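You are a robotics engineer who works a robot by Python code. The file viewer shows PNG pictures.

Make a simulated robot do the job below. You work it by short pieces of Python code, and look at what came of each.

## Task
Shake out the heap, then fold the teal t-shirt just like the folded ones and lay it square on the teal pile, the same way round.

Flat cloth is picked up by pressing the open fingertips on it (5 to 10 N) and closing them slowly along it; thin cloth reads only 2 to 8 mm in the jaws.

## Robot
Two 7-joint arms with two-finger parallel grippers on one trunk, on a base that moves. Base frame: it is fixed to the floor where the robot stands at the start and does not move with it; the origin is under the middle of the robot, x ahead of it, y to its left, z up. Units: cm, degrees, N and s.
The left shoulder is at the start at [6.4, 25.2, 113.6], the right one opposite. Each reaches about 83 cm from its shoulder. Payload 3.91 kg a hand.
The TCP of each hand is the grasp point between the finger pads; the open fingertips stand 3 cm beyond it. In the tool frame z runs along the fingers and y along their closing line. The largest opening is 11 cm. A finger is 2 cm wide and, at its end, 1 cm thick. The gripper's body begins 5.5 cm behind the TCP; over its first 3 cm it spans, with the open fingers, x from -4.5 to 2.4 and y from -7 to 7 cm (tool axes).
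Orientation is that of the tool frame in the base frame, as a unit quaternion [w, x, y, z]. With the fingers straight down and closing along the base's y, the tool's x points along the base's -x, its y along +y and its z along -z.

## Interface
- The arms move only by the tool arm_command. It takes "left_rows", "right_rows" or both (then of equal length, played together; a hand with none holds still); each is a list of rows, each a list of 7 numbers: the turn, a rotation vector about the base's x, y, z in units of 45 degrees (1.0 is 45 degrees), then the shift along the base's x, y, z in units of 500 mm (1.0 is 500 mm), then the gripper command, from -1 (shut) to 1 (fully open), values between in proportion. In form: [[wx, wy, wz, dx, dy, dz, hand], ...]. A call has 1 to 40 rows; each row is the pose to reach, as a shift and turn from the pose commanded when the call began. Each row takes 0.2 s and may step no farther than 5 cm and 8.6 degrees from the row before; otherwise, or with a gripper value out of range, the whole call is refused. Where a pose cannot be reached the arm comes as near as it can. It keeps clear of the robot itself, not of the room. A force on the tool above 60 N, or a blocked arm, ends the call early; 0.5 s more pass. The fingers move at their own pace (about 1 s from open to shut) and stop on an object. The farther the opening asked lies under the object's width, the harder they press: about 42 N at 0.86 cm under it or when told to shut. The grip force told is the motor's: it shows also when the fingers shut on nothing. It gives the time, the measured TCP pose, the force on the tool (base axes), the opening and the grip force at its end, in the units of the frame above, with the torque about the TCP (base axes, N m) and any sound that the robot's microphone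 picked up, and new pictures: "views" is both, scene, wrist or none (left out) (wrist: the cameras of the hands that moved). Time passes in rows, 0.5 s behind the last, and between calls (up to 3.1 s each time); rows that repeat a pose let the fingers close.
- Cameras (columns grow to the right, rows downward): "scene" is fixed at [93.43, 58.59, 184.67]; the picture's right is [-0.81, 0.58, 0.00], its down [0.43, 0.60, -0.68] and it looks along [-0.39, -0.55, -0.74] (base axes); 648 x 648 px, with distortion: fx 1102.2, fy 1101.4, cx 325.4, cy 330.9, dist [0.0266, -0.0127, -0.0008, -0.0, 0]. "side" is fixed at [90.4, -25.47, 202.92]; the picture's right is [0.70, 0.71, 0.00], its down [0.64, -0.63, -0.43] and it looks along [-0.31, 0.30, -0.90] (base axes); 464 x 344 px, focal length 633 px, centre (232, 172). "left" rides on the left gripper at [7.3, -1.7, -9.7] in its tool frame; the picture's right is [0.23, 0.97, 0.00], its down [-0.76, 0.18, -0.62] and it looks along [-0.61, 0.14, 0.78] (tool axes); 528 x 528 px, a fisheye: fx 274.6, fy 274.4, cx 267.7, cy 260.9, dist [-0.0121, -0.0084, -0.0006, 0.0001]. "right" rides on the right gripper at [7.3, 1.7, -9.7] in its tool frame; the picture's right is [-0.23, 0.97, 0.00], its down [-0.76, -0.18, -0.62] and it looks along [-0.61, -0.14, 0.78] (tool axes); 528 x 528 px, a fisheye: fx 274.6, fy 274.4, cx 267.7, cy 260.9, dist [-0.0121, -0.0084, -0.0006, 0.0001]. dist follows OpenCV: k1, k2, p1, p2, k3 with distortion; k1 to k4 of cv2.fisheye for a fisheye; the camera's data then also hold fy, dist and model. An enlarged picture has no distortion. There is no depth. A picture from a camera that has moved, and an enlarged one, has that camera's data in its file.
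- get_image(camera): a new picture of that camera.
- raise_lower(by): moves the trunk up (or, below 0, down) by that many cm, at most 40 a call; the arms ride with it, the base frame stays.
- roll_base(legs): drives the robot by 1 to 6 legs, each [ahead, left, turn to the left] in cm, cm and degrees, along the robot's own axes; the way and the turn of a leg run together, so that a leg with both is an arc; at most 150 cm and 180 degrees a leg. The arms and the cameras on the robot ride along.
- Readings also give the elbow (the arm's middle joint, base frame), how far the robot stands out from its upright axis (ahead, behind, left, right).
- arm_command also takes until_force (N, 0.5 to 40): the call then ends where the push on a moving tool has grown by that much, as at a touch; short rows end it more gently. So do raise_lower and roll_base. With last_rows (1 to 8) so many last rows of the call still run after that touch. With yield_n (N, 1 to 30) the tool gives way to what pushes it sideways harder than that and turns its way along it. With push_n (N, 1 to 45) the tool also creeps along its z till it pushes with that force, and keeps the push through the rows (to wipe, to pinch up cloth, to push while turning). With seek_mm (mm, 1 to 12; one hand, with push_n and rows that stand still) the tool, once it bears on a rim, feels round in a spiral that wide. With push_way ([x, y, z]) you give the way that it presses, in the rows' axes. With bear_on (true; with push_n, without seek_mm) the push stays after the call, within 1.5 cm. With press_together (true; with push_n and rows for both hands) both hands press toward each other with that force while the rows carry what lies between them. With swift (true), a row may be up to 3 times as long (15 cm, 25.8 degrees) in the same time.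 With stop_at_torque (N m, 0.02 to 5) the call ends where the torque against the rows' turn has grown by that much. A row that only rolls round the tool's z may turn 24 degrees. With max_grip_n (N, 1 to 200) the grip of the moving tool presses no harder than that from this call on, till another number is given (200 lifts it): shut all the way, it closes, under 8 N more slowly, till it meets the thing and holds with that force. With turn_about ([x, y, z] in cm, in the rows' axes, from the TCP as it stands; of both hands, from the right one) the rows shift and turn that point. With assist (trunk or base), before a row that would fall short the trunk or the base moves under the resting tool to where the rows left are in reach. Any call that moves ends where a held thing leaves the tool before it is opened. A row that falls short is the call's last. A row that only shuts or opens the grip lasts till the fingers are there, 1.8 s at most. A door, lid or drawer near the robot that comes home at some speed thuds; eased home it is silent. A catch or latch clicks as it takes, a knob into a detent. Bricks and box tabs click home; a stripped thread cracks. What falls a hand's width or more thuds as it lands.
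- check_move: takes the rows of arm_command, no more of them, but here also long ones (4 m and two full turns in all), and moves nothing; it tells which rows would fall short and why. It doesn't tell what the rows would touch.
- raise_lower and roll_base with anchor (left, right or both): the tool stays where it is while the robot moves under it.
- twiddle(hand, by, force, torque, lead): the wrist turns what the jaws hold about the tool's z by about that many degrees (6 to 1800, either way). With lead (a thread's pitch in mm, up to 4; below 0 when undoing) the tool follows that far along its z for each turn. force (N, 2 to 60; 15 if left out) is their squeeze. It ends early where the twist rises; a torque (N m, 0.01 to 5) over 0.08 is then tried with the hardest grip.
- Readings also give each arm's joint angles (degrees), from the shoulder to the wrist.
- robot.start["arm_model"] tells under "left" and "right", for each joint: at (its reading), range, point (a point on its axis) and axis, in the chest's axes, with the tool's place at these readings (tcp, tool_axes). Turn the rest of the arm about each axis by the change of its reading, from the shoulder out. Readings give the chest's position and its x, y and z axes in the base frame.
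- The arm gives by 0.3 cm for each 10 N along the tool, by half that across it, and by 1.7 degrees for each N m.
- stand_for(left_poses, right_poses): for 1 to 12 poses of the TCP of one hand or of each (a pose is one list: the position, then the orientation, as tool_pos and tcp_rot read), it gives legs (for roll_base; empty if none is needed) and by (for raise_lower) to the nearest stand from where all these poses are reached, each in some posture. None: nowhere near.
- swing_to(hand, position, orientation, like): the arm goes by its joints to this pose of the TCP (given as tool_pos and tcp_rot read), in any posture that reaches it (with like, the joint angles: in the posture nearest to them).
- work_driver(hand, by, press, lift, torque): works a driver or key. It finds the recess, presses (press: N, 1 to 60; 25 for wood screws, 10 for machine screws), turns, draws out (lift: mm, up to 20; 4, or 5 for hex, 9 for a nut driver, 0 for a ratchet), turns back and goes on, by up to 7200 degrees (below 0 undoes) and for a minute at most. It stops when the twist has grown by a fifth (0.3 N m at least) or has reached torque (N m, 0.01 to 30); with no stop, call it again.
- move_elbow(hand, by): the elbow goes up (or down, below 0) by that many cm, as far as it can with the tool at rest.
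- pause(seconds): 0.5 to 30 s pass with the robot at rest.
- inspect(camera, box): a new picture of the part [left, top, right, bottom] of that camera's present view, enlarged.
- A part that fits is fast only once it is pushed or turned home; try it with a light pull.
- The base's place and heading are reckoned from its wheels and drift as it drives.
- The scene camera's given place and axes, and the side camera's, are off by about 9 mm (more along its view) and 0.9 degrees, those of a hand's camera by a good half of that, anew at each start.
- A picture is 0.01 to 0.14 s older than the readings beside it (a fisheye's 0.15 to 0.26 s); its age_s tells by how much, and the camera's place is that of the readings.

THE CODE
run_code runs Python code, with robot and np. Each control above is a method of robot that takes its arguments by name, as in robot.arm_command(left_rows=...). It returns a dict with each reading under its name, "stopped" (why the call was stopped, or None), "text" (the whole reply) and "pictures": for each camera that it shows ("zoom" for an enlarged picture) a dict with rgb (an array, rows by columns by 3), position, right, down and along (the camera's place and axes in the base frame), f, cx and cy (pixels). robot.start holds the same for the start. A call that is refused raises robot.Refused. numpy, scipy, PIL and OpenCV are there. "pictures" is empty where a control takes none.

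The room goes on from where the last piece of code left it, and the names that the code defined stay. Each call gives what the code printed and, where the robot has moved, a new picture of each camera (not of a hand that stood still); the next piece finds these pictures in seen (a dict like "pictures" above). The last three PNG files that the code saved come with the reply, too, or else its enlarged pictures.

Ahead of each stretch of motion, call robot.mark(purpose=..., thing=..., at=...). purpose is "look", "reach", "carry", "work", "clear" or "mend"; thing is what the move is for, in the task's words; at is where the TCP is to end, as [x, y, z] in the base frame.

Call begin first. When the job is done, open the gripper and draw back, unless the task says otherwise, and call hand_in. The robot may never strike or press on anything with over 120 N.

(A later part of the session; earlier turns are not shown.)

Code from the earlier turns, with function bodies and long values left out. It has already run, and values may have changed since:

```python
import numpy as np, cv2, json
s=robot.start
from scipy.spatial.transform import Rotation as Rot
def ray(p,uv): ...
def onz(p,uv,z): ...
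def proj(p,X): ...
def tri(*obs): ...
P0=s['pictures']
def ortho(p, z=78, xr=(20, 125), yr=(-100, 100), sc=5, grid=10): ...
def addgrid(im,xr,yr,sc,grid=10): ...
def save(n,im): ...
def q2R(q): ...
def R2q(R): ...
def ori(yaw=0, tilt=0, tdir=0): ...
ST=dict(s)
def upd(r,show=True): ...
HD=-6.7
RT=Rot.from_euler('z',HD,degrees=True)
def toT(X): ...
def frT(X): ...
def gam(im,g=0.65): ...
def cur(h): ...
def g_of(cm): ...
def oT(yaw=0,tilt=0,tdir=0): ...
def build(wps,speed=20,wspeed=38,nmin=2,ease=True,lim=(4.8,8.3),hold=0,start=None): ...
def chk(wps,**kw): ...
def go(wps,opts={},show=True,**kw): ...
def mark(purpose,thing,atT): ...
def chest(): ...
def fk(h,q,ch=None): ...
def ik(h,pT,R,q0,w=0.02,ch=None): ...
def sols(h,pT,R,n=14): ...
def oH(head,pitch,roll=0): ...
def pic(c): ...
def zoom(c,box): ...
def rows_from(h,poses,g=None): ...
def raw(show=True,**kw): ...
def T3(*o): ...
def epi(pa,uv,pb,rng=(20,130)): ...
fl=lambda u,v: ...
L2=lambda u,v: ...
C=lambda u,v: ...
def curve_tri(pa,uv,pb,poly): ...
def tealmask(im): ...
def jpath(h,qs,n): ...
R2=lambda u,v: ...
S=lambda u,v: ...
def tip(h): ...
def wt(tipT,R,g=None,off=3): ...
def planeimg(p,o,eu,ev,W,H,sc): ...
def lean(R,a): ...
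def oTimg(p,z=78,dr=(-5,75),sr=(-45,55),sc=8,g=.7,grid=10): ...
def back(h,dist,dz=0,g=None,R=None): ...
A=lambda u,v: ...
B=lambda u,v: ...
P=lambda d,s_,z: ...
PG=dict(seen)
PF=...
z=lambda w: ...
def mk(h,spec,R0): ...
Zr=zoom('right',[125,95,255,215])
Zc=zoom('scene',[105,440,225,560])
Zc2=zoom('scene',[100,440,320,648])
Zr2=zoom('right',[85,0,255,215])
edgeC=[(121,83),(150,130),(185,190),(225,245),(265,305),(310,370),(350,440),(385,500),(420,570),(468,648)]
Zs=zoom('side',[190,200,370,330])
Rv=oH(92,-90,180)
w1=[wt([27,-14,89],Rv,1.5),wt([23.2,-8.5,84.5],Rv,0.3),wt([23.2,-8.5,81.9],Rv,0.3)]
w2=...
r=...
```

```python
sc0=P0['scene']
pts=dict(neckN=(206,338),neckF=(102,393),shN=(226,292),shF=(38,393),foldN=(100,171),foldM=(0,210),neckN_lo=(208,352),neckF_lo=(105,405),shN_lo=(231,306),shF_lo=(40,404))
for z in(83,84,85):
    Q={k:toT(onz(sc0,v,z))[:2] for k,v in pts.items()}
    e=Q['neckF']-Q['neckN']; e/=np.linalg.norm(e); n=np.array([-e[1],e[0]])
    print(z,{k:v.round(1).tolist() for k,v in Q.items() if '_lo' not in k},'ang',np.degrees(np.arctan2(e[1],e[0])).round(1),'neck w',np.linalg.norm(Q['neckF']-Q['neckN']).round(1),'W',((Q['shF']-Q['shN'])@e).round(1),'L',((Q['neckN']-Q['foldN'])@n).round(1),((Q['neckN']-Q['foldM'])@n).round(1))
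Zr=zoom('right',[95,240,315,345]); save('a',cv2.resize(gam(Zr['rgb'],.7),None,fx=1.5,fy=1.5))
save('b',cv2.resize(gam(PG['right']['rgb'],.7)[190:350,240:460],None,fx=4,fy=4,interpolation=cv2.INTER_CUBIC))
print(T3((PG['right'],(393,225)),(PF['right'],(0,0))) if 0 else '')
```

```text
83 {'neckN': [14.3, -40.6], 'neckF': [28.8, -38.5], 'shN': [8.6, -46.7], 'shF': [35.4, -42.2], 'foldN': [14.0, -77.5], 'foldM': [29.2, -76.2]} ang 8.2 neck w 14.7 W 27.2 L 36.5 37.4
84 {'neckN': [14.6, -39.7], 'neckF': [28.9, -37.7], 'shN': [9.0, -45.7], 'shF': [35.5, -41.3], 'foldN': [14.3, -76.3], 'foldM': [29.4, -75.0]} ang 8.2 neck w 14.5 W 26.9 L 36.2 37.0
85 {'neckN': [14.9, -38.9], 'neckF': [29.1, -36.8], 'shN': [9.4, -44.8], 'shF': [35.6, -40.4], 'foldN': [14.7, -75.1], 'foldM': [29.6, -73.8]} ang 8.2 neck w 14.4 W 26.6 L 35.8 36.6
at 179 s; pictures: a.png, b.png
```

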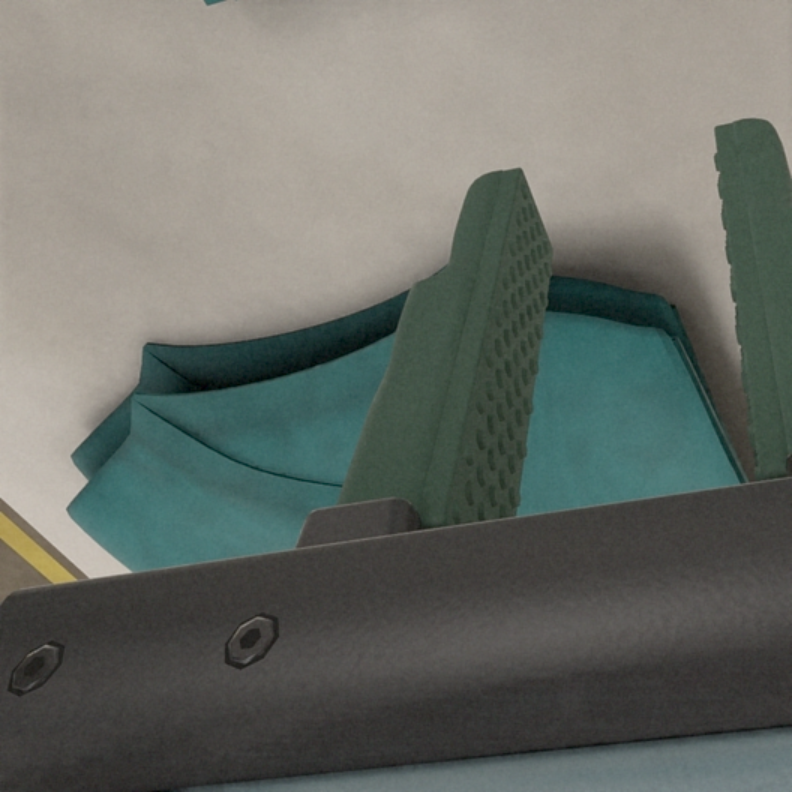

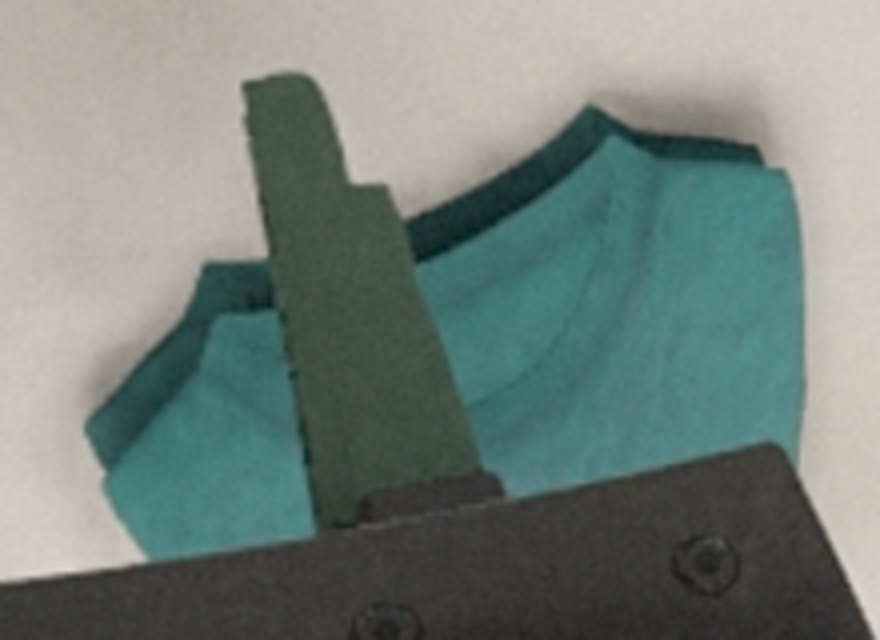

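```python
mark('reach','hem of the teal t-shirt',[37,-26,86])
r=upd(robot.roll_base(legs=[[2.5,-32,0]]),False); robot.pause(seconds=0.5); r=upd(robot.pause(seconds=0.5),False); print(toT(ST['robot x, y, heading'][:2]+[0]),ST['robot x, y, heading'])
RLh=oT(-177,0,0); RRh=oT(-177,0,0)
wl=[wt([46,-20,91],oT(-160,0,0),4.2),wt([47.3,-25.2,83.5],RLh,4.2)]; wr=[wt([28,-38,90],oT(-145,0,0),4.2),wt([26.5,-26.3,83.5],RRh,4.2)]
r=chk({'left':wl+[wt([47.3,-25.2,80],RLh,4.2)],'right':wr+[wt([26.5,-26.3,80],RRh,4.2)]},speed=18)
if 'every row' in r['text']:
    r=go({'left':wl,'right':wr},speed=18)
    PF={c:pic(c) for c in('scene','side','left','right')}
    save('a',np.hstack([oTimg(PF['left'],80.1,sc=16,g=.55,dr=(20,57),sr=(-38,-12),grid=5),oTimg(PF['right'],80.1,sc=16,dr=(10,47),sr=(-38,-12),grid=5)]))
```

```text
[-13.43140822 -30.17311507   0.        ] [25.74, -11.4, -7.0]
14 rows: every row is in reach
stopped: None t 186.2
  left [86.65, -13.52, 86.45] T [ 47.3 -25.2  86.4] F [-0.1, 0.3, 0.2] gap 4.0 gf 0.0 J [106.0, 8.0, -85.5, 59.0, 79.4, -86.8, -126.0]
  right [65.88, -12.13, 86.51] T [ 26.5 -26.2  86.5] F [-0.1, 0.1, 0.9] gap 4.26 gf 0.1 J [113.5, 7.1, -100.5, 101.3, -95.3, 80.2, 91.8]
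  >> ["left joints allow a turn about the tool's z of: [40.0, -300.0]", "right joints allow a turn about the tool's z of: [80.0, -260.0]"]
at 186 s; pictures: scene, right, left, side, a.png
```

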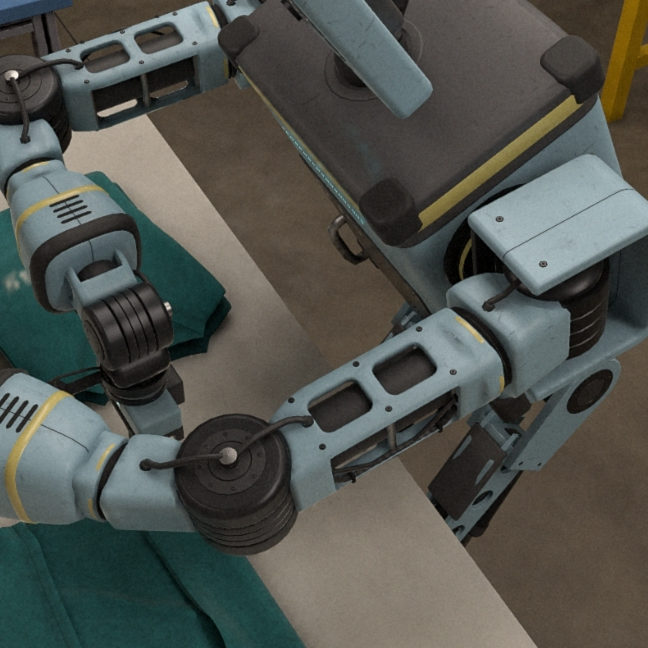

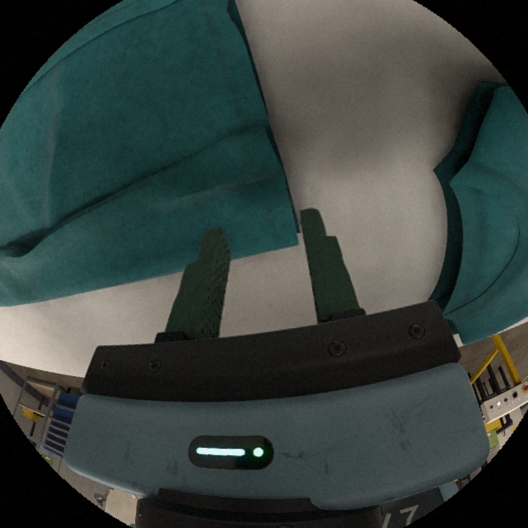

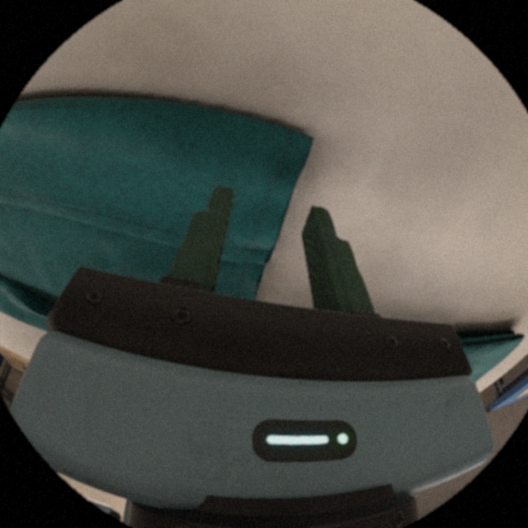

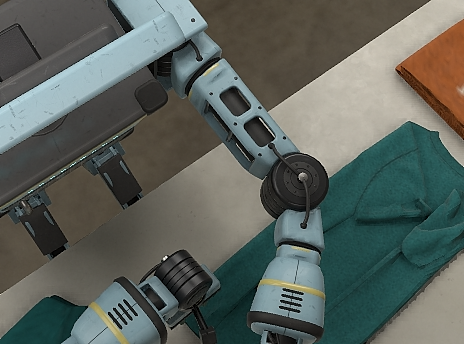

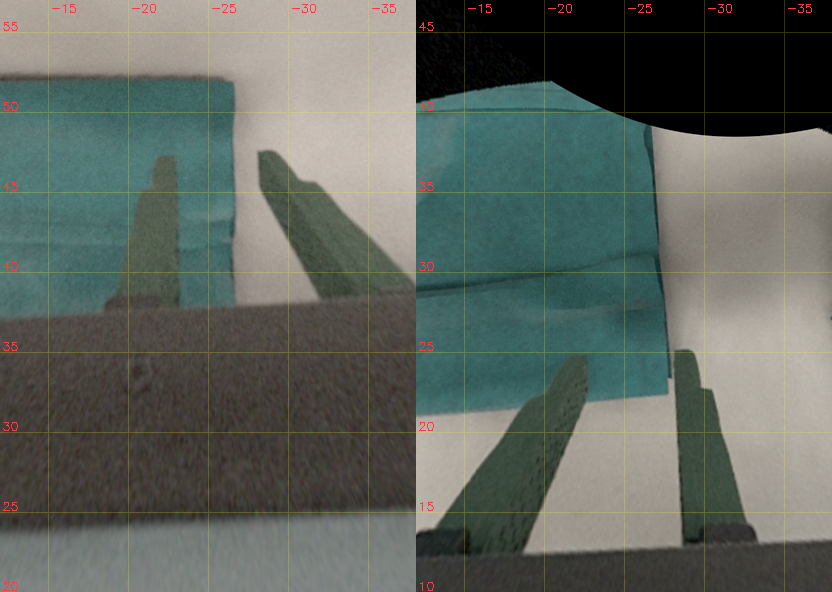

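```python
mark('work','hem of the teal t-shirt',[37,-24,83])
r=go({'left':[wt([47.5,-23.5,80.5],RLh,4.5)],'right':[wt([26.3,-24.4,80.5],RRh,4.5)]},speed=6,nmin=4,show=False)
rows=[z_ for z_ in [[0,0,0,0,0,0,g_of(w)] for w in [4.5]*6+[3.6,2.7,1.9,0,0]]]
r=raw(left_rows=rows,right_rows=rows,push_n=7); print(tip('left'),tip('right'))
save('a',np.hstack([gam(zoom('left',[170,90,370,290])['rgb'],.5),gam(zoom('right',[160,110,360,310])['rgb'],.7)]))
PH={c:pic(c) for c in('side',)}
save('b',np.vstack([oTimg(p['side'],79.9,sc=11,dr=(15,55),sr=(-15,50),grid=5) for p in(PF,PH)]))
```

```text
>> ["left joints allow a turn about the tool's z of: [40.0, -320.0]", "right joints allow a turn about the tool's z of: [80.0, -260.0]"]
stopped: None t 195.4
  left [87.05, -11.93, 83.05] T [ 47.5 -23.5  83. ] F [-0.5, 1.2, 6.9] gap 0.32 gf 41.9 J [102.9, 9.1, -86.1, 57.7, 77.3, -84.1, -128.4]
  right [65.82, -10.33, 83.08] T [ 26.3 -24.4  83.1] F [-0.6, 0.5, 7.0] gap 0.61 gf 19.3 J [109.8, 3.9, -102.6, 97.0, -98.6, 77.8, 92.0]
[ 47.53318642 -23.53943648  80.05003003] [ 26.24257819 -24.41680406  80.08006005]
at 195 s; pictures: scene, right, left, side, a.png, b.png
```

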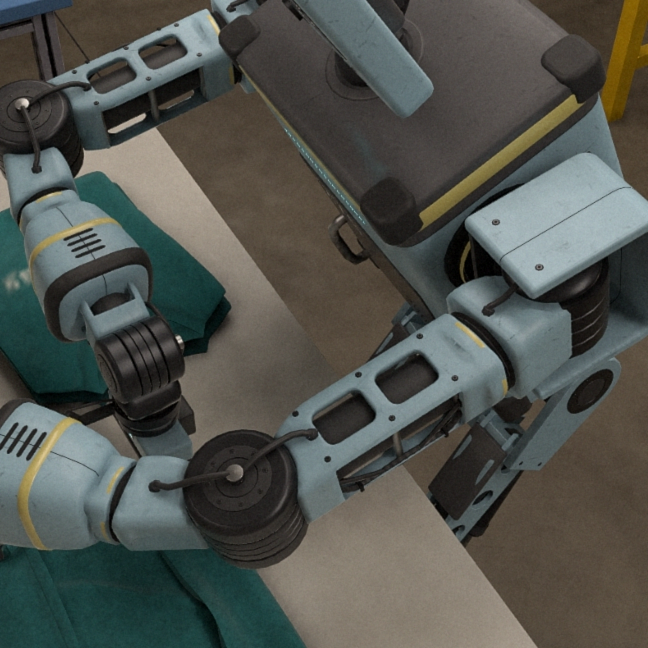

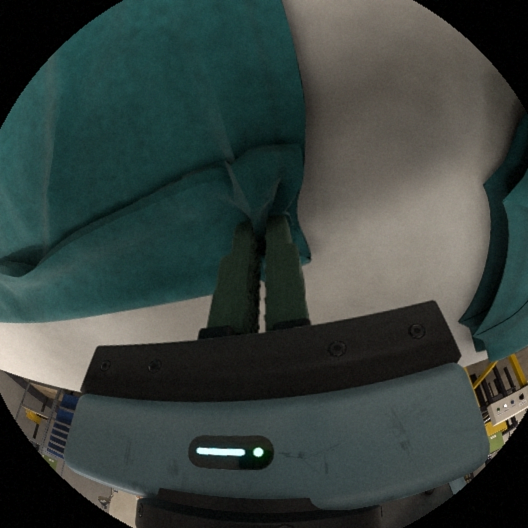

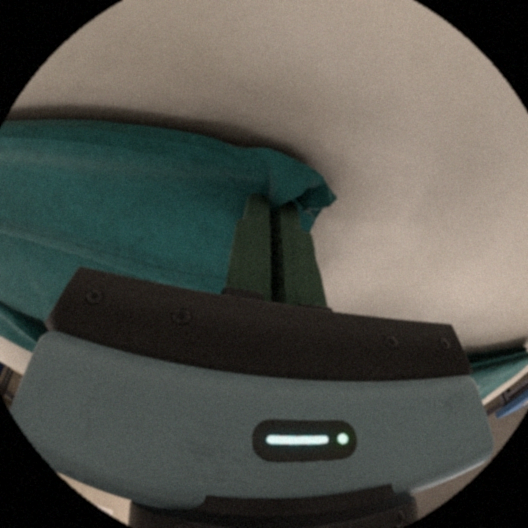

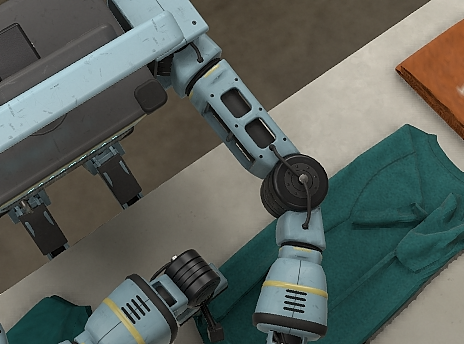

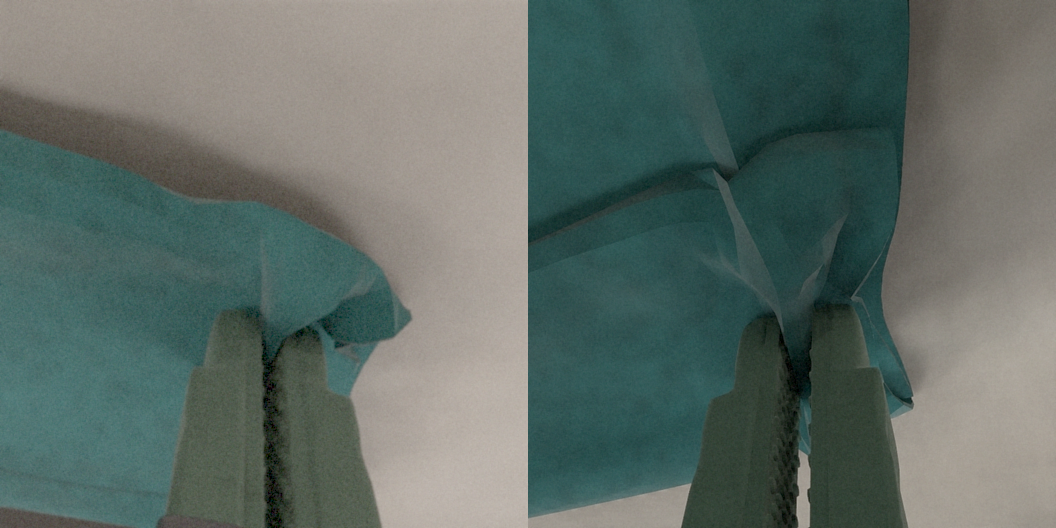

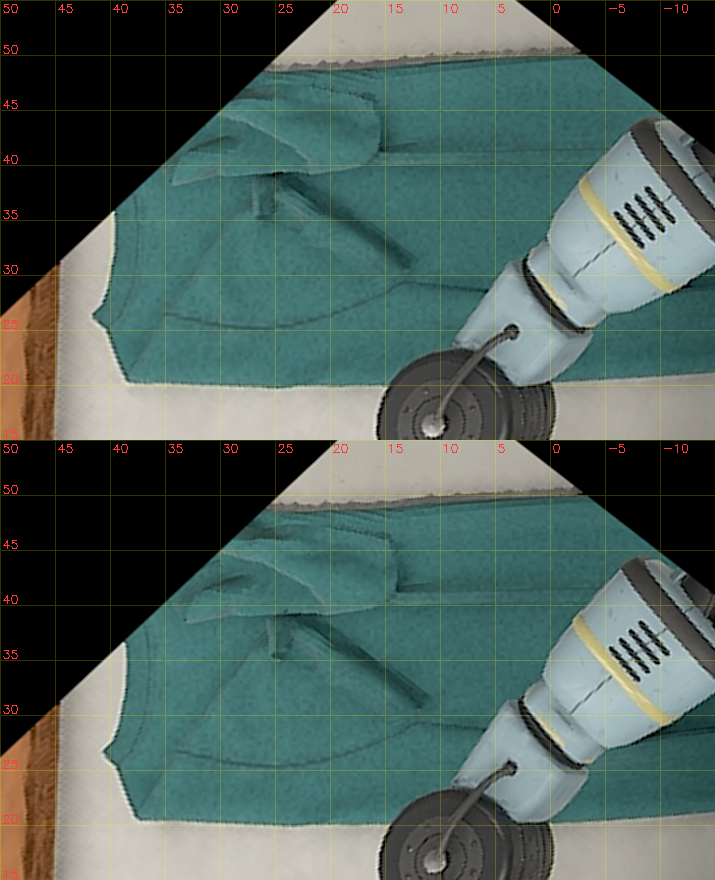

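```python
mark('mend','hem of the teal t-shirt',[37,-26,85])
v=RT.apply([0,-1,0])
rows=[[0,0,0,*(v*a/50+np.array([0,0,dz/50])),g_of(w)] for a,dz,w in((0.1,0.3,1.8),(0.3,0.35,3),(0.6,0.35,4.2),(0.9,0.4,5.2),(1.1,0.8,5.6),(1.6,2.0,5.6),(2.0,2.8,5.6))]
r=raw(left_rows=rows,right_rows=rows); print(tip('left'),tip('right'))
PF={c:pic(c) for c in('side','left','right')}
save('a',np.hstack([oTimg(PF['left'],80.1,sc=18,g=.55,dr=(35,57),sr=(-36,-12),grid=5),oTimg(PF['right'],80.1,sc=18,dr=(18,40),sr=(-36,-12),grid=5)]))
```

```text
stopped: None t 197.3
  left [86.81, -13.98, 85.48] T [ 47.5 -25.6  85.5] F [-0.1, 0.2, -0.1] gap 5.6 gf 0.0 J [104.9, 6.4, -84.9, 56.4, 77.9, -86.8, -127.4]
  right [65.65, -12.38, 85.67] T [ 26.3 -26.5  85.7] F [-0.2, 0.4, 0.7] gap 5.63 gf 0.1 J [112.3, 7.8, -100.8, 101.9, -96.8, 79.7, 92.4]
[ 47.51507831 -25.59295816  82.48006005] [ 26.31339358 -26.47862657  82.67003003]
at 197 s; pictures: scene, right, left, side, a.png
```

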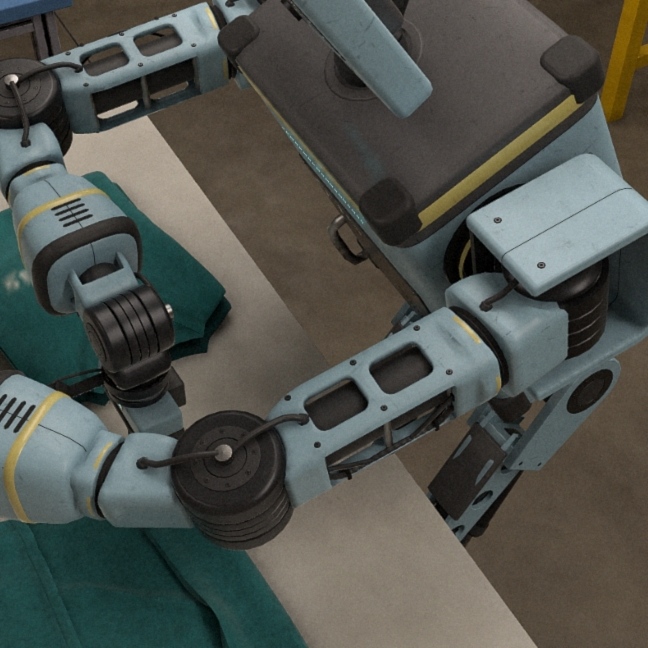

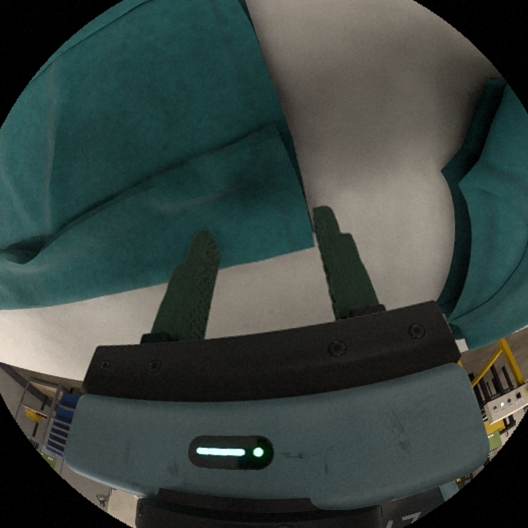

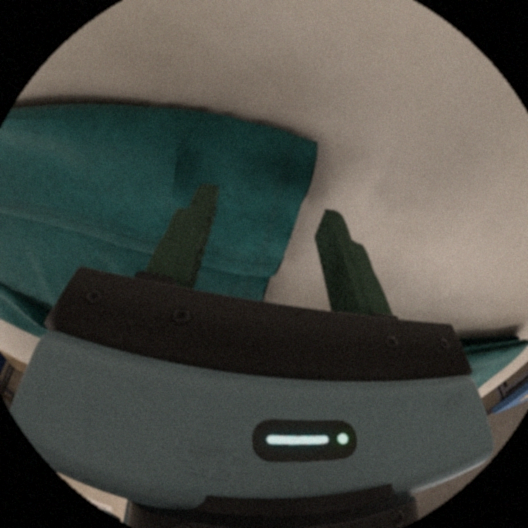

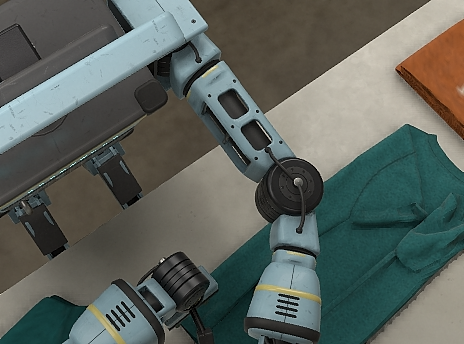

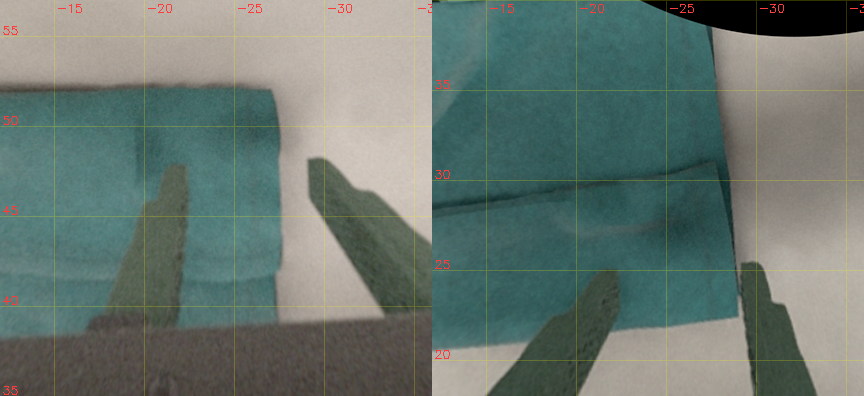

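```python
ZT=79.6
def scoop_rows(h,d,s_i,yaw,g0,th,sgn,tmax=12,steps=8,gend=1.2):
    """inner finger face stays at s_i; sgn=+1: cloth lies toward +s"""
    def pose(g):
        t=min(tmax,np.degrees(np.arcsin(th/(g+1))))
        return [d,s_i-sgn*g/2,ZT+(g/2+1)*np.sin(np.radians(t))],oT(yaw,t,90*sgn)
    return pose,list(np.linspace(g0,gend,steps+1)[1:])
def scoop(spec,push=6,hover=0.45):
    W={};P={}
    for h,a in spec.items():
        pose,gs=scoop_rows(h,*a); P[h]=(pose,gs,a[3]); p,R=pose(a[3]); W[h]=[wt(np.array(p)+[0,0,hover],R,a[3])]
    go(W,speed=6,nmin=4,show=False)
    out={}
    for h,(pose,gs,g0) in P.items():
        p0,R0=pose(g0); w0=frT(wt(p0,R0)[0]); rows=[[0,0,0,0,0,0,g_of(g0)]]*6
        for g in gs:
            p,R=pose(g); rows.append(list((R*R0.inv()).as_rotvec(degrees=True)/45)+list((frT(wt(p,R)[0])-w0)/50)+[g_of(g)])
        rows+=[rows[-1][:6]+[-1]]*2; out[h+'_rows']=np.array(rows).tolist()
    return raw(**out,push_n=push)
mark('work','hem of the teal t-shirt',[37,-24,83])
r=scoop({'left':(47.5,-27.5+5.0,-179,5.8,0.6,1),'right':(26.3,-28.8+5.0,-175,5.8,0.6,1)}); print(tip('left'),tip('right'))
save('a',np.hstack([gam(zoom('left',[170,90,370,290])['rgb'],.5),gam(zoom('right',[160,110,360,310])['rgb'],.7)]))
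PH={c:pic(c) for c in('side',)}
save('b',oTimg(PH['side'],79.9,sc=11,dr=(15,55),sr=(-15,50),grid=5))
```

```text
>> ["left joints allow a turn about the tool's z of: [40.0, -310.0]", "right joints allow a turn about the tool's z of: [100.0, -260.0]"]
stopped: None t 206.6
  left [86.95, -12.06, 83.03] T [ 47.4 -23.7  83. ] F [-1.0, 0.5, 6.2] gap 0.51 gf 42.2 J [104.4, 2.3, -90.1, 50.9, 72.8, -90.8, -129.1]
  right [65.76, -10.8, 82.89] T [ 26.2 -24.9  82.9] F [-1.1, -0.6, 5.6] gap 0.7 gf 21.2 J [106.3, 12.0, -100.1, 103.7, -103.8, 68.4, 88.6]
[ 47.4492163  -23.06418924  80.09542472] [ 26.24437041 -24.26633988  79.95943562]
at 207 s; pictures: scene, right, left, side, a.png, b.png
```

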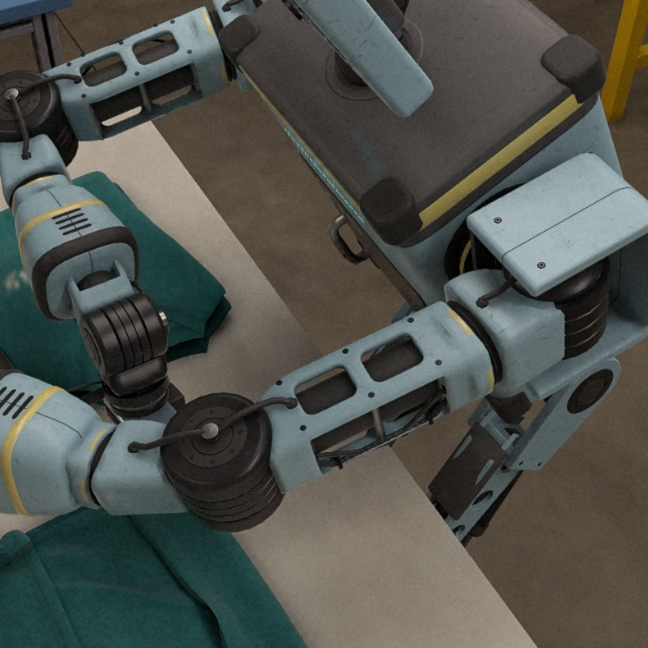

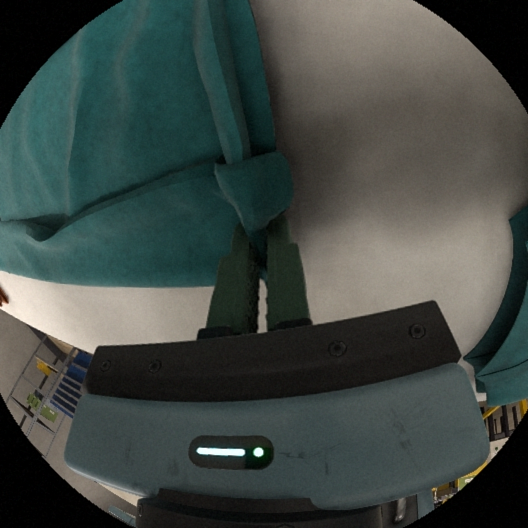

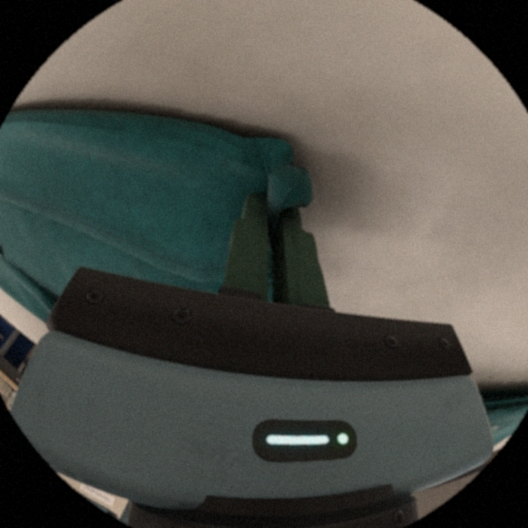

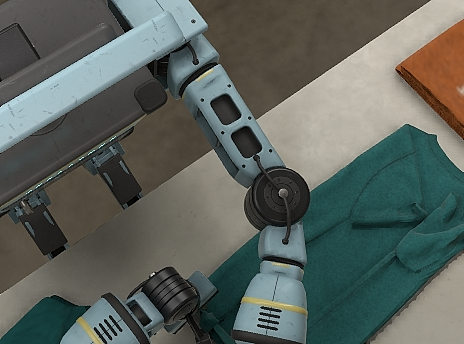

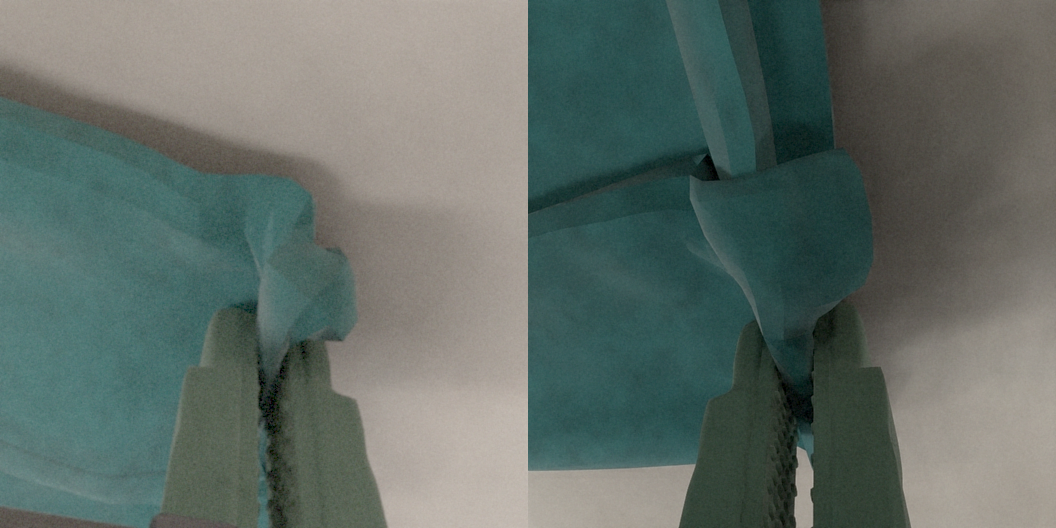

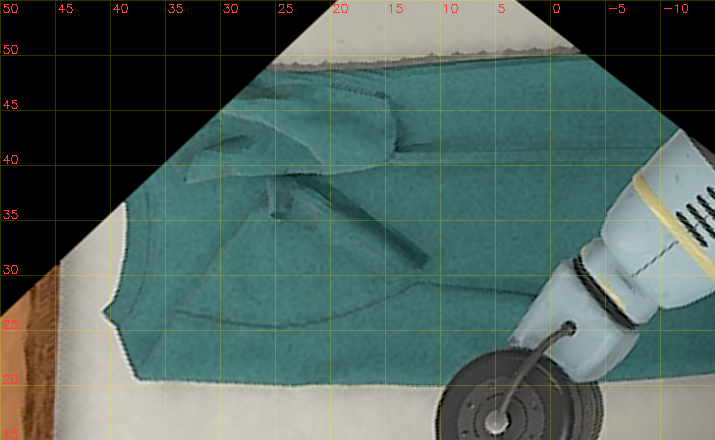

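```python
for t in(12,0,-15):
    r=chk({'left':[wt([46.5,-12,99],oT(-178,10,90),0),wt([45.5,-2.4,81.5],oT(-178,t,90),0)],'right':[wt([25.3,-12.8,99],oT(-177,10,90),0),wt([24.3,-3,81.5],oT(-177,t,90),0)]})
mark('work','fold the teal t-shirt in half',[35,31,84.5])
wl=[wt([47.3,-21.5,86],oT(-179,12,90),0),wt([46.5,-12,99],oT(-178,8,90),0)]; wr=[wt([26.1,-22.6,86],oT(-175,12,90),0),wt([25.3,-12.8,99],oT(-177,8,90),0)]
r=chk({'left':wl,'right':wr},speed=12)
if 'every row' in r['text']: r=go({'left':wl,'right':wr},speed=12)
```

```text
15 rows: right hand would fall short: row 11, 12, 13, 14, 15 (row 11: the arm would meet the robot's body; short by 2.0 cm and 0.0 degrees; no clear posture reaches the last pose from here; it does with the base 7.1 cm ahead and 7.1 to the left; it does with the tool turned by [30.0, -2.0, 0.0] degrees about the base axes; with assist the robot looks for a place from which the rows are in reach)
15 rows: right hand would fall short: row 10, 11, 12, 13, 14, 15 (row 10: the arm would meet the robot's body; short by 1.7 cm and 1.0 degrees; no clear posture reaches the last pose from here; it does with the base 14.1 cm ahead and 14.1 to the left; with assist the robot looks for a place from which the rows are in reach)
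15 rows: right hand would fall short: row 9, 10, 11, 12, 13, 14, 15 (row 9: the arm would meet the robot's body; short by 0.5 cm and 1.0 degrees; no clear posture reaches the last pose from here; it does with the base 0.0 cm ahead and 20.0 to the left; with assist the robot looks for a place from which the rows are in reach)
10 rows: every row is in reach
stopped: None t 209.0
  left [87.39, -0.7, 101.68] T [ 46.5 -12.4 101.7] F [-0.3, 0.1, -0.2] gap 0.51 gf 42.0 J [120.6, 24.0, -84.1, 72.5, 86.0, -104.4, -130.3]
  right [66.14, 0.87, 101.71] T [ 25.3 -13.3 101.7] F [-0.2, 0.3, 0.5] gap 0.7 gf 20.6 J [123.2, -9.9, -84.5, 84.4, -84.9, 87.1, 92.2]
  >> ["left joints allow a turn about the tool's z of: [40.0, -300.0]", "right joints allow a turn about the tool's z of: [80.0, -260.0]"]
at 209 s; pictures: scene, right, left, side
```

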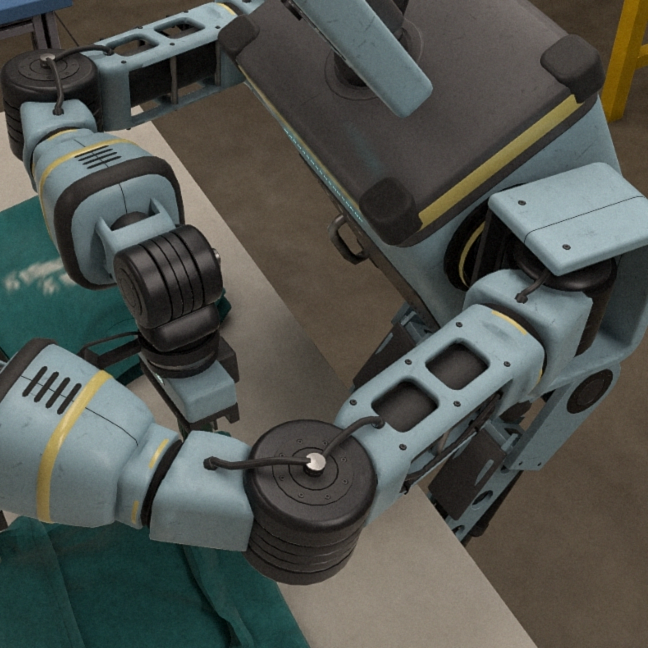

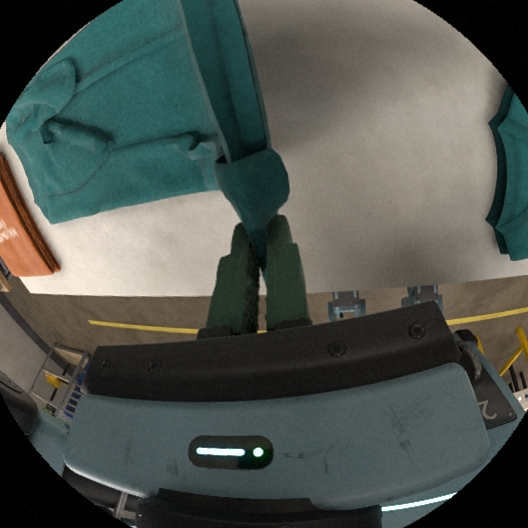

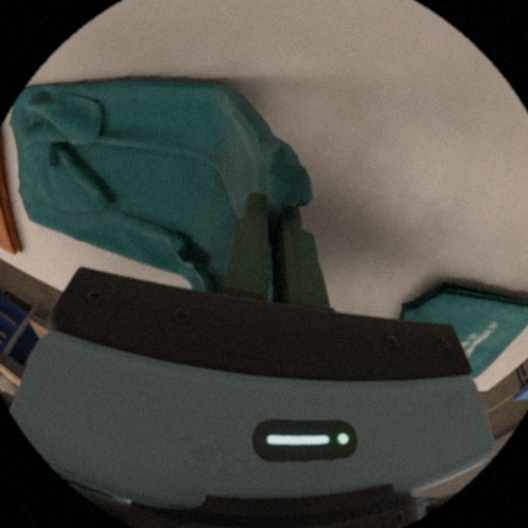

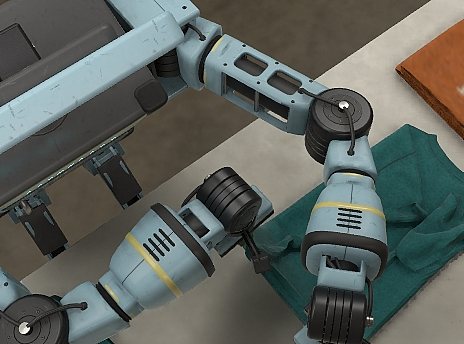

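```python
r=upd(robot.roll_base(legs=[[0,30,0]]),False); print(tip('left'),tip('right'))
r=upd(robot.roll_base(legs=[[0,19,0]],anchor='both')); print(toT(ST['robot x, y, heading'][:2]+[0]),ST['robot x, y, heading'],tip('left'),tip('right'))
r=upd(robot.pause(seconds=0.5),False)
PF={c:pic(c) for c in('side','left','right','scene')}
save('a',np.hstack([oTimg(PF['left'],79.9,sc=12,g=.55,dr=(15,57),sr=(0,48),grid=5),oTimg(PF['right'],79.9,sc=12,dr=(15,57),sr=(0,48),grid=5)]))
```

```text
[46.70302663 18.05596149 98.71024006] [25.4892008  17.15814488 98.71968646]
stopped: None t 217.3
  left [91.02, 29.11, 101.67] T [ 46.7  17.7 101.7] F [-0.1, 0.3, -0.1] gap 0.51 gf 42.5 J [121.2, -7.0, -83.9, 44.8, 84.2, -103.4, -127.0]
  right [69.85, 30.72, 101.67] T [ 25.5  16.8 101.7] F [-0.3, 0.5, 0.9] gap 0.7 gf 20.3 J [120.6, 23.0, -82.0, 116.3, -82.9, 88.9, 91.2]
[-13.38725713  19.42072981   0.        ] [31.57, 37.85, -7.2] [46.68176631 18.09677411 98.69958993] [25.45404835 17.22505238 98.69948512]
at 218 s; pictures: scene, right, left, side, a.png
```

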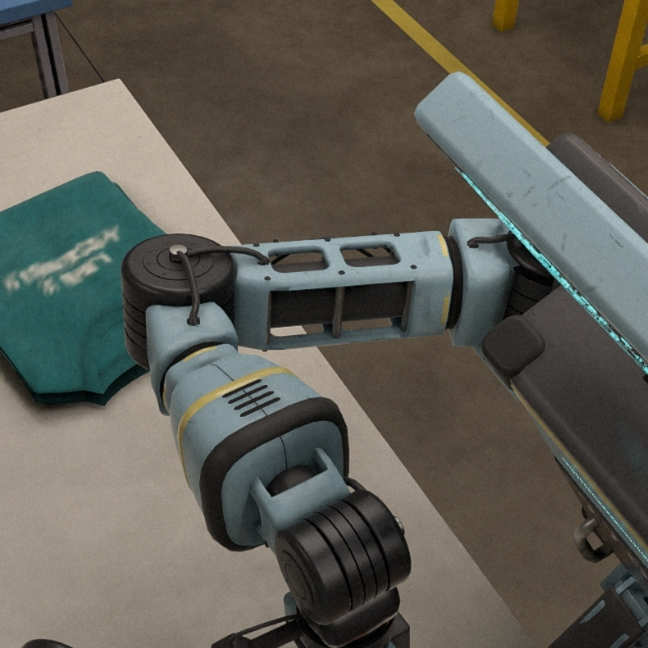

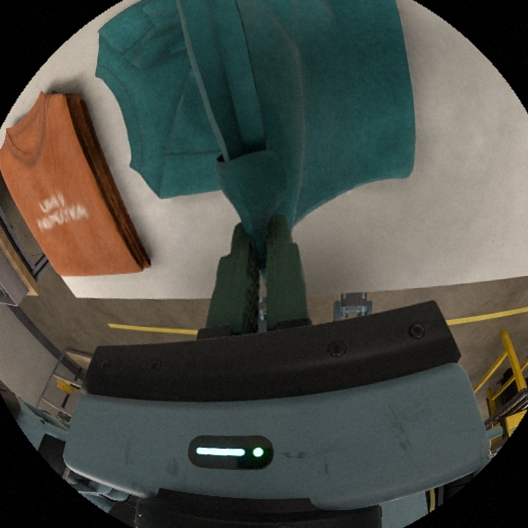

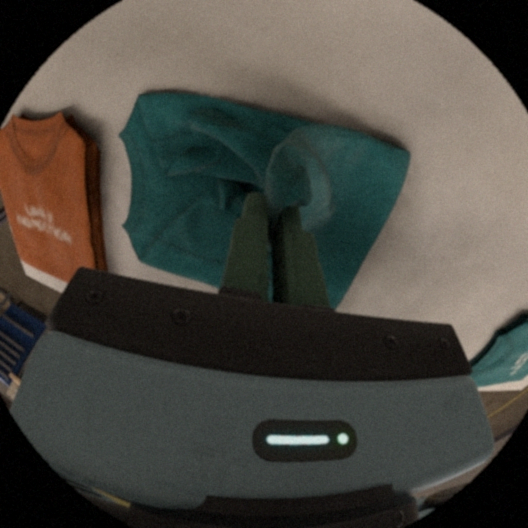

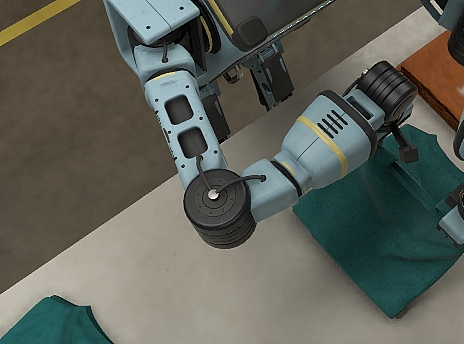

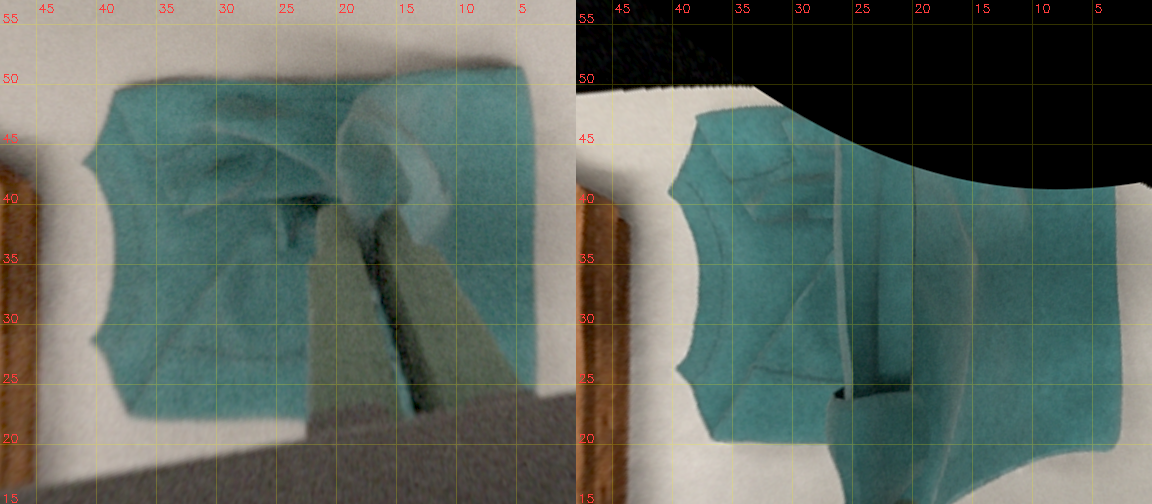

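```python
wl=[wt([46.2,24.5,93],oT(-178,0,90),0),wt([45.8,29,86.5],oT(-178,14,-90),0),wt([45.6,30.9,82.6],oT(-178,24,-90),0)]
wr=[wt([25,23.6,93],oT(-177,0,90),0),wt([24.6,28,86.3],oT(-177,14,-90),0),wt([24.4,29.9,82.2],oT(-177,24,-90),0)]
r=chk({'left':wl,'right':wr},speed=10)
if 'every row' in r['text']:
    r=go({'left':wl,'right':wr},speed=10)
    PF={c:pic(c) for c in('side','left','right')}
    save('a',np.hstack([oTimg(PF['side'],80.5,sc=12,dr=(15,57),sr=(0,48),grid=5),oTimg(PF['right'],80.5,sc=12,dr=(15,57),sr=(0,48),grid=5)]))
```

```text
12 rows: right hand would fall short: row 11, 12 (row 11: the arm would meet the robot's body; short by 1.6 cm and 3.0 degrees; no clear posture reaches the last pose from here; it does with the base 7.1 cm ahead and 7.1 to the left; it does with the tool turned by [15.0, -1.0, 0.0] degrees about the base axes; with assist the robot looks for a place from which the rows are in reach)
at 218 s; pictures: scene, side
```

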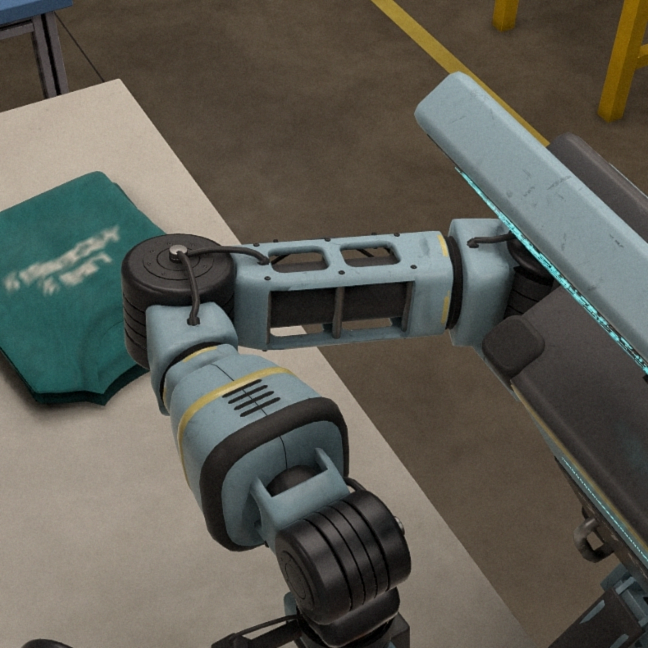

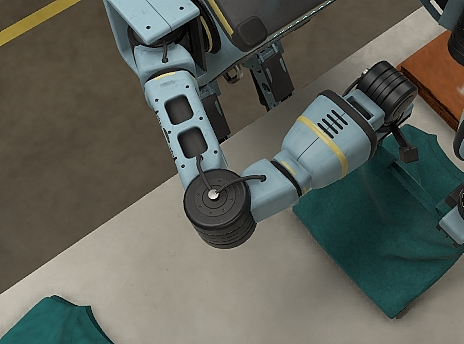

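```python
def ps_(w): return [list(frT(p))+R2q(R) for p,R,g in w]
def sf(l,r):
    x=robot.stand_for(left_poses=ps_(l),right_poses=ps_(r)); return x['text'].replace('\n',' ')
print('collar',sf([wt([45.6,31,82],oT(-178,24,-90)),wt([45.6,39,81],oT(-178,12,-90))],[wt([24.4,30,82],oT(-177,24,-90)),wt([24.4,39,81],oT(-177,12,-90))]))
def chest_at(dT,sT,hd):
    c0=np.array(s['chest position'])-np.array([0.09,-0.03,0]); Rb=Rot.from_euler('z',hd+HD,degrees=True)
    return Rb.apply(c0)+frT([dT,sT,0]),Rb.as_matrix()@np.array(s['chest axes']).T
def tryik(h,w,q0,base):
    q,e=ik(h,w[0],w[1],q0,ch=chest_at(*base)); el=toT(fk(h,q,chest_at(*base))[2][3]); return f"{h} err {e:.1f} q {q.round(0)} el {el.round(0)}"
for base in((-18,-45,0),(-18,-35,0),(-20,-30,-15)):
    print('Rfar',base); print(' ',tryik('left',wt([14,-47,86],oT(8,35,-82)),[95,50,-70,110,80,-80,50],base)); print(' ',tryik('right',wt([34,-44,86],oT(8,35,-82)),[110,30,-95,80,-100,90,-90],base))
for base in((-18,-35,0),(-20,-20,-25),(-22,-10,-35)):
    print('Lfar',base); print(' ',tryik('left',wt([34,-44,86],oT(-172,35,-82)),[100,20,-80,70,80,-80,-110],base)); print(' ',tryik('right',wt([14,-47,86],oT(-172,35,-82)),[110,40,-95,110,-100,90,80],base))
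```

```text
collar legs: [[7.5, 7.5, 0.0]] by: 0.0
Rfar (-18, -45, 0)
  left err 0.0 q [ 74.  30. -70. 136.  54. -77. 100.] el [11. -5. 94.]
  right err 0.0 q [ 113.  -15. -104.   56. -102.  108. -118.] el [ 20. -59. 111.]
Rfar (-18, -35, 0)
  left err 0.0 q [ 76.  12. -74. 123.  48. -81. 105.] el [14. -6. 92.]
  right err 0.0 q [ 115.    4. -105.   79. -102.  107. -113.] el [ 22. -59. 112.]
Rfar (-20, -30, -15)
  left err 0.0 q [ 74.  17. -69. 125.  43. -83. 113.] el [18. -7. 92.]
  right err 0.0 q [ 115.  -13. -107.   58. -106.  101. -132.] el [ 13. -54. 112.]
Lfar (-18, -35, 0)
  left err 0.0 q [  93.   15.  -75.   89.   75.  -63. -104.] el [ 19.  -4. 101.]
  right err 0.0 q [ 113.   10. -105.  122.  -92.  112.  106.] el [ 21. -63. 111.]
Lfar (-20, -20, -25)
  left err 0.0 q [ 92.  26. -72.  92.  65. -62. -85.] el [ 27.  -1. 101.]
  right err 0.0 q [ 117.   11. -107.  114. -109.  107.   71.] el [  4. -63. 113.]
Lfar (-22, -10, -35)
  left err 0.0 q [ 94.  24. -71.  81.  65. -60. -84.] el [ 28.  -1. 102.]
  right err 0.0 q [ 119.   12. -109.  103. -115.   98.   50.] el [ -7. -57. 114.]
at 218 s; pictures: scene, side
```

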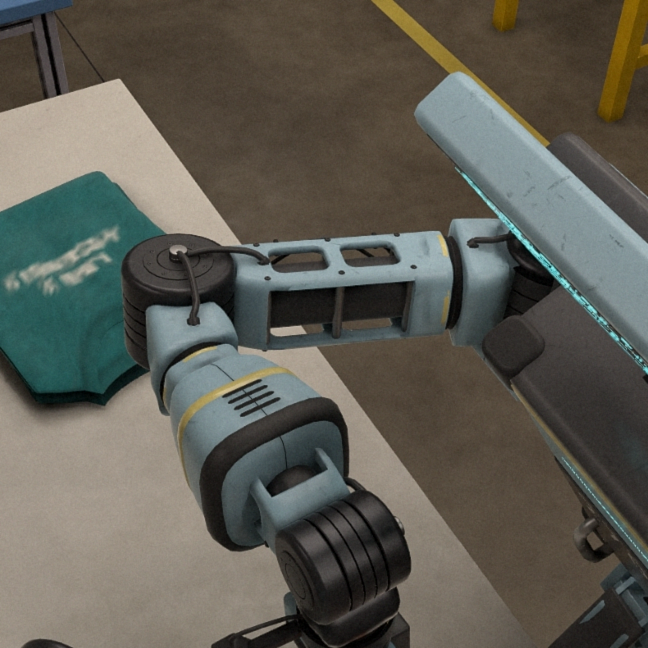

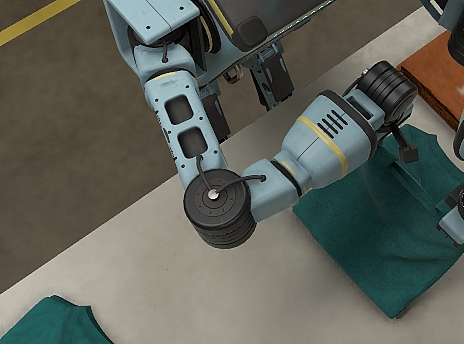

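```python
r=chk({'left':wl[:2],'right':wr[:2]},speed=10)
if 'every row' in r['text']:
    r=go({'left':wl[:2],'right':wr[:2]},speed=10,show=False)
    r=upd(robot.roll_base(legs=[[1,14.5,0]],anchor='both')); print(toT(ST['robot x, y, heading'][:2]+[0]),tip('left'),tip('right'))
    r=chk({'left':wl[2:],'right':wr[2:]},speed=8)
    if 'every row' in r['text']:
        r=go({'left':wl[2:],'right':wr[2:]},speed=8,nmin=4)
        PF={c:pic(c) for c in('side','left','right')}
        save('a',np.hstack([oTimg(PF['side'],80.5,sc=12,dr=(15,57),sr=(0,48),grid=5),oTimg(PF['right'],80.5,sc=12,dr=(15,57),sr=(0,48),grid=5)]))
```

```text
9 rows: every row is in reach
  >> ["left joints allow a turn about the tool's z of: [40.0, -300.0]", "right joints allow a turn about the tool's z of: [70.0, -260.0]"]
stopped: None t 224.7
  left [91.55, 41.23, 89.4] T [45.8 29.8 89.4] F [-0.5, 0.3, -0.3] gap 0.48 gf 42.3 J [104.2, 5.1, -79.6, 63.9, 82.3, -80.9, -120.7]
  right [70.36, 42.7, 89.23] T [24.6 28.8 89.2] F [0.4, 0.2, 0.7] gap 0.7 gf 19.3 J [116.4, 14.1, -100.9, 113.8, -92.2, 94.1, 96.6]
[-12.59195803  34.16420631   0.        ] [45.79095551 29.04730989 86.48973356] [24.56940884 28.02809543 86.32147484]
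4 rows: every row is in reach
stopped: None t 226.3
  left [91.6, 43.59, 85.3] T [45.6 32.1 85.3] F [-0.3, 0.0, 0.1] gap 0.48 gf 42.1 J [96.5, 12.7, -76.3, 69.5, 82.8, -72.0, -125.6]
  right [70.46, 44.98, 84.94] T [24.4 31.  84.9] F [0.7, -0.1, 0.7] gap 0.7 gf 19.3 J [113.0, 3.5, -106.6, 103.3, -93.3, 98.1, 97.7]
  >> ["left joints allow a turn about the tool's z of: [40.0, -300.0]", "right joints allow a turn about the tool's z of: [70.0, -270.0]"]
at 226 s; pictures: scene, right, left, side, a.png
```

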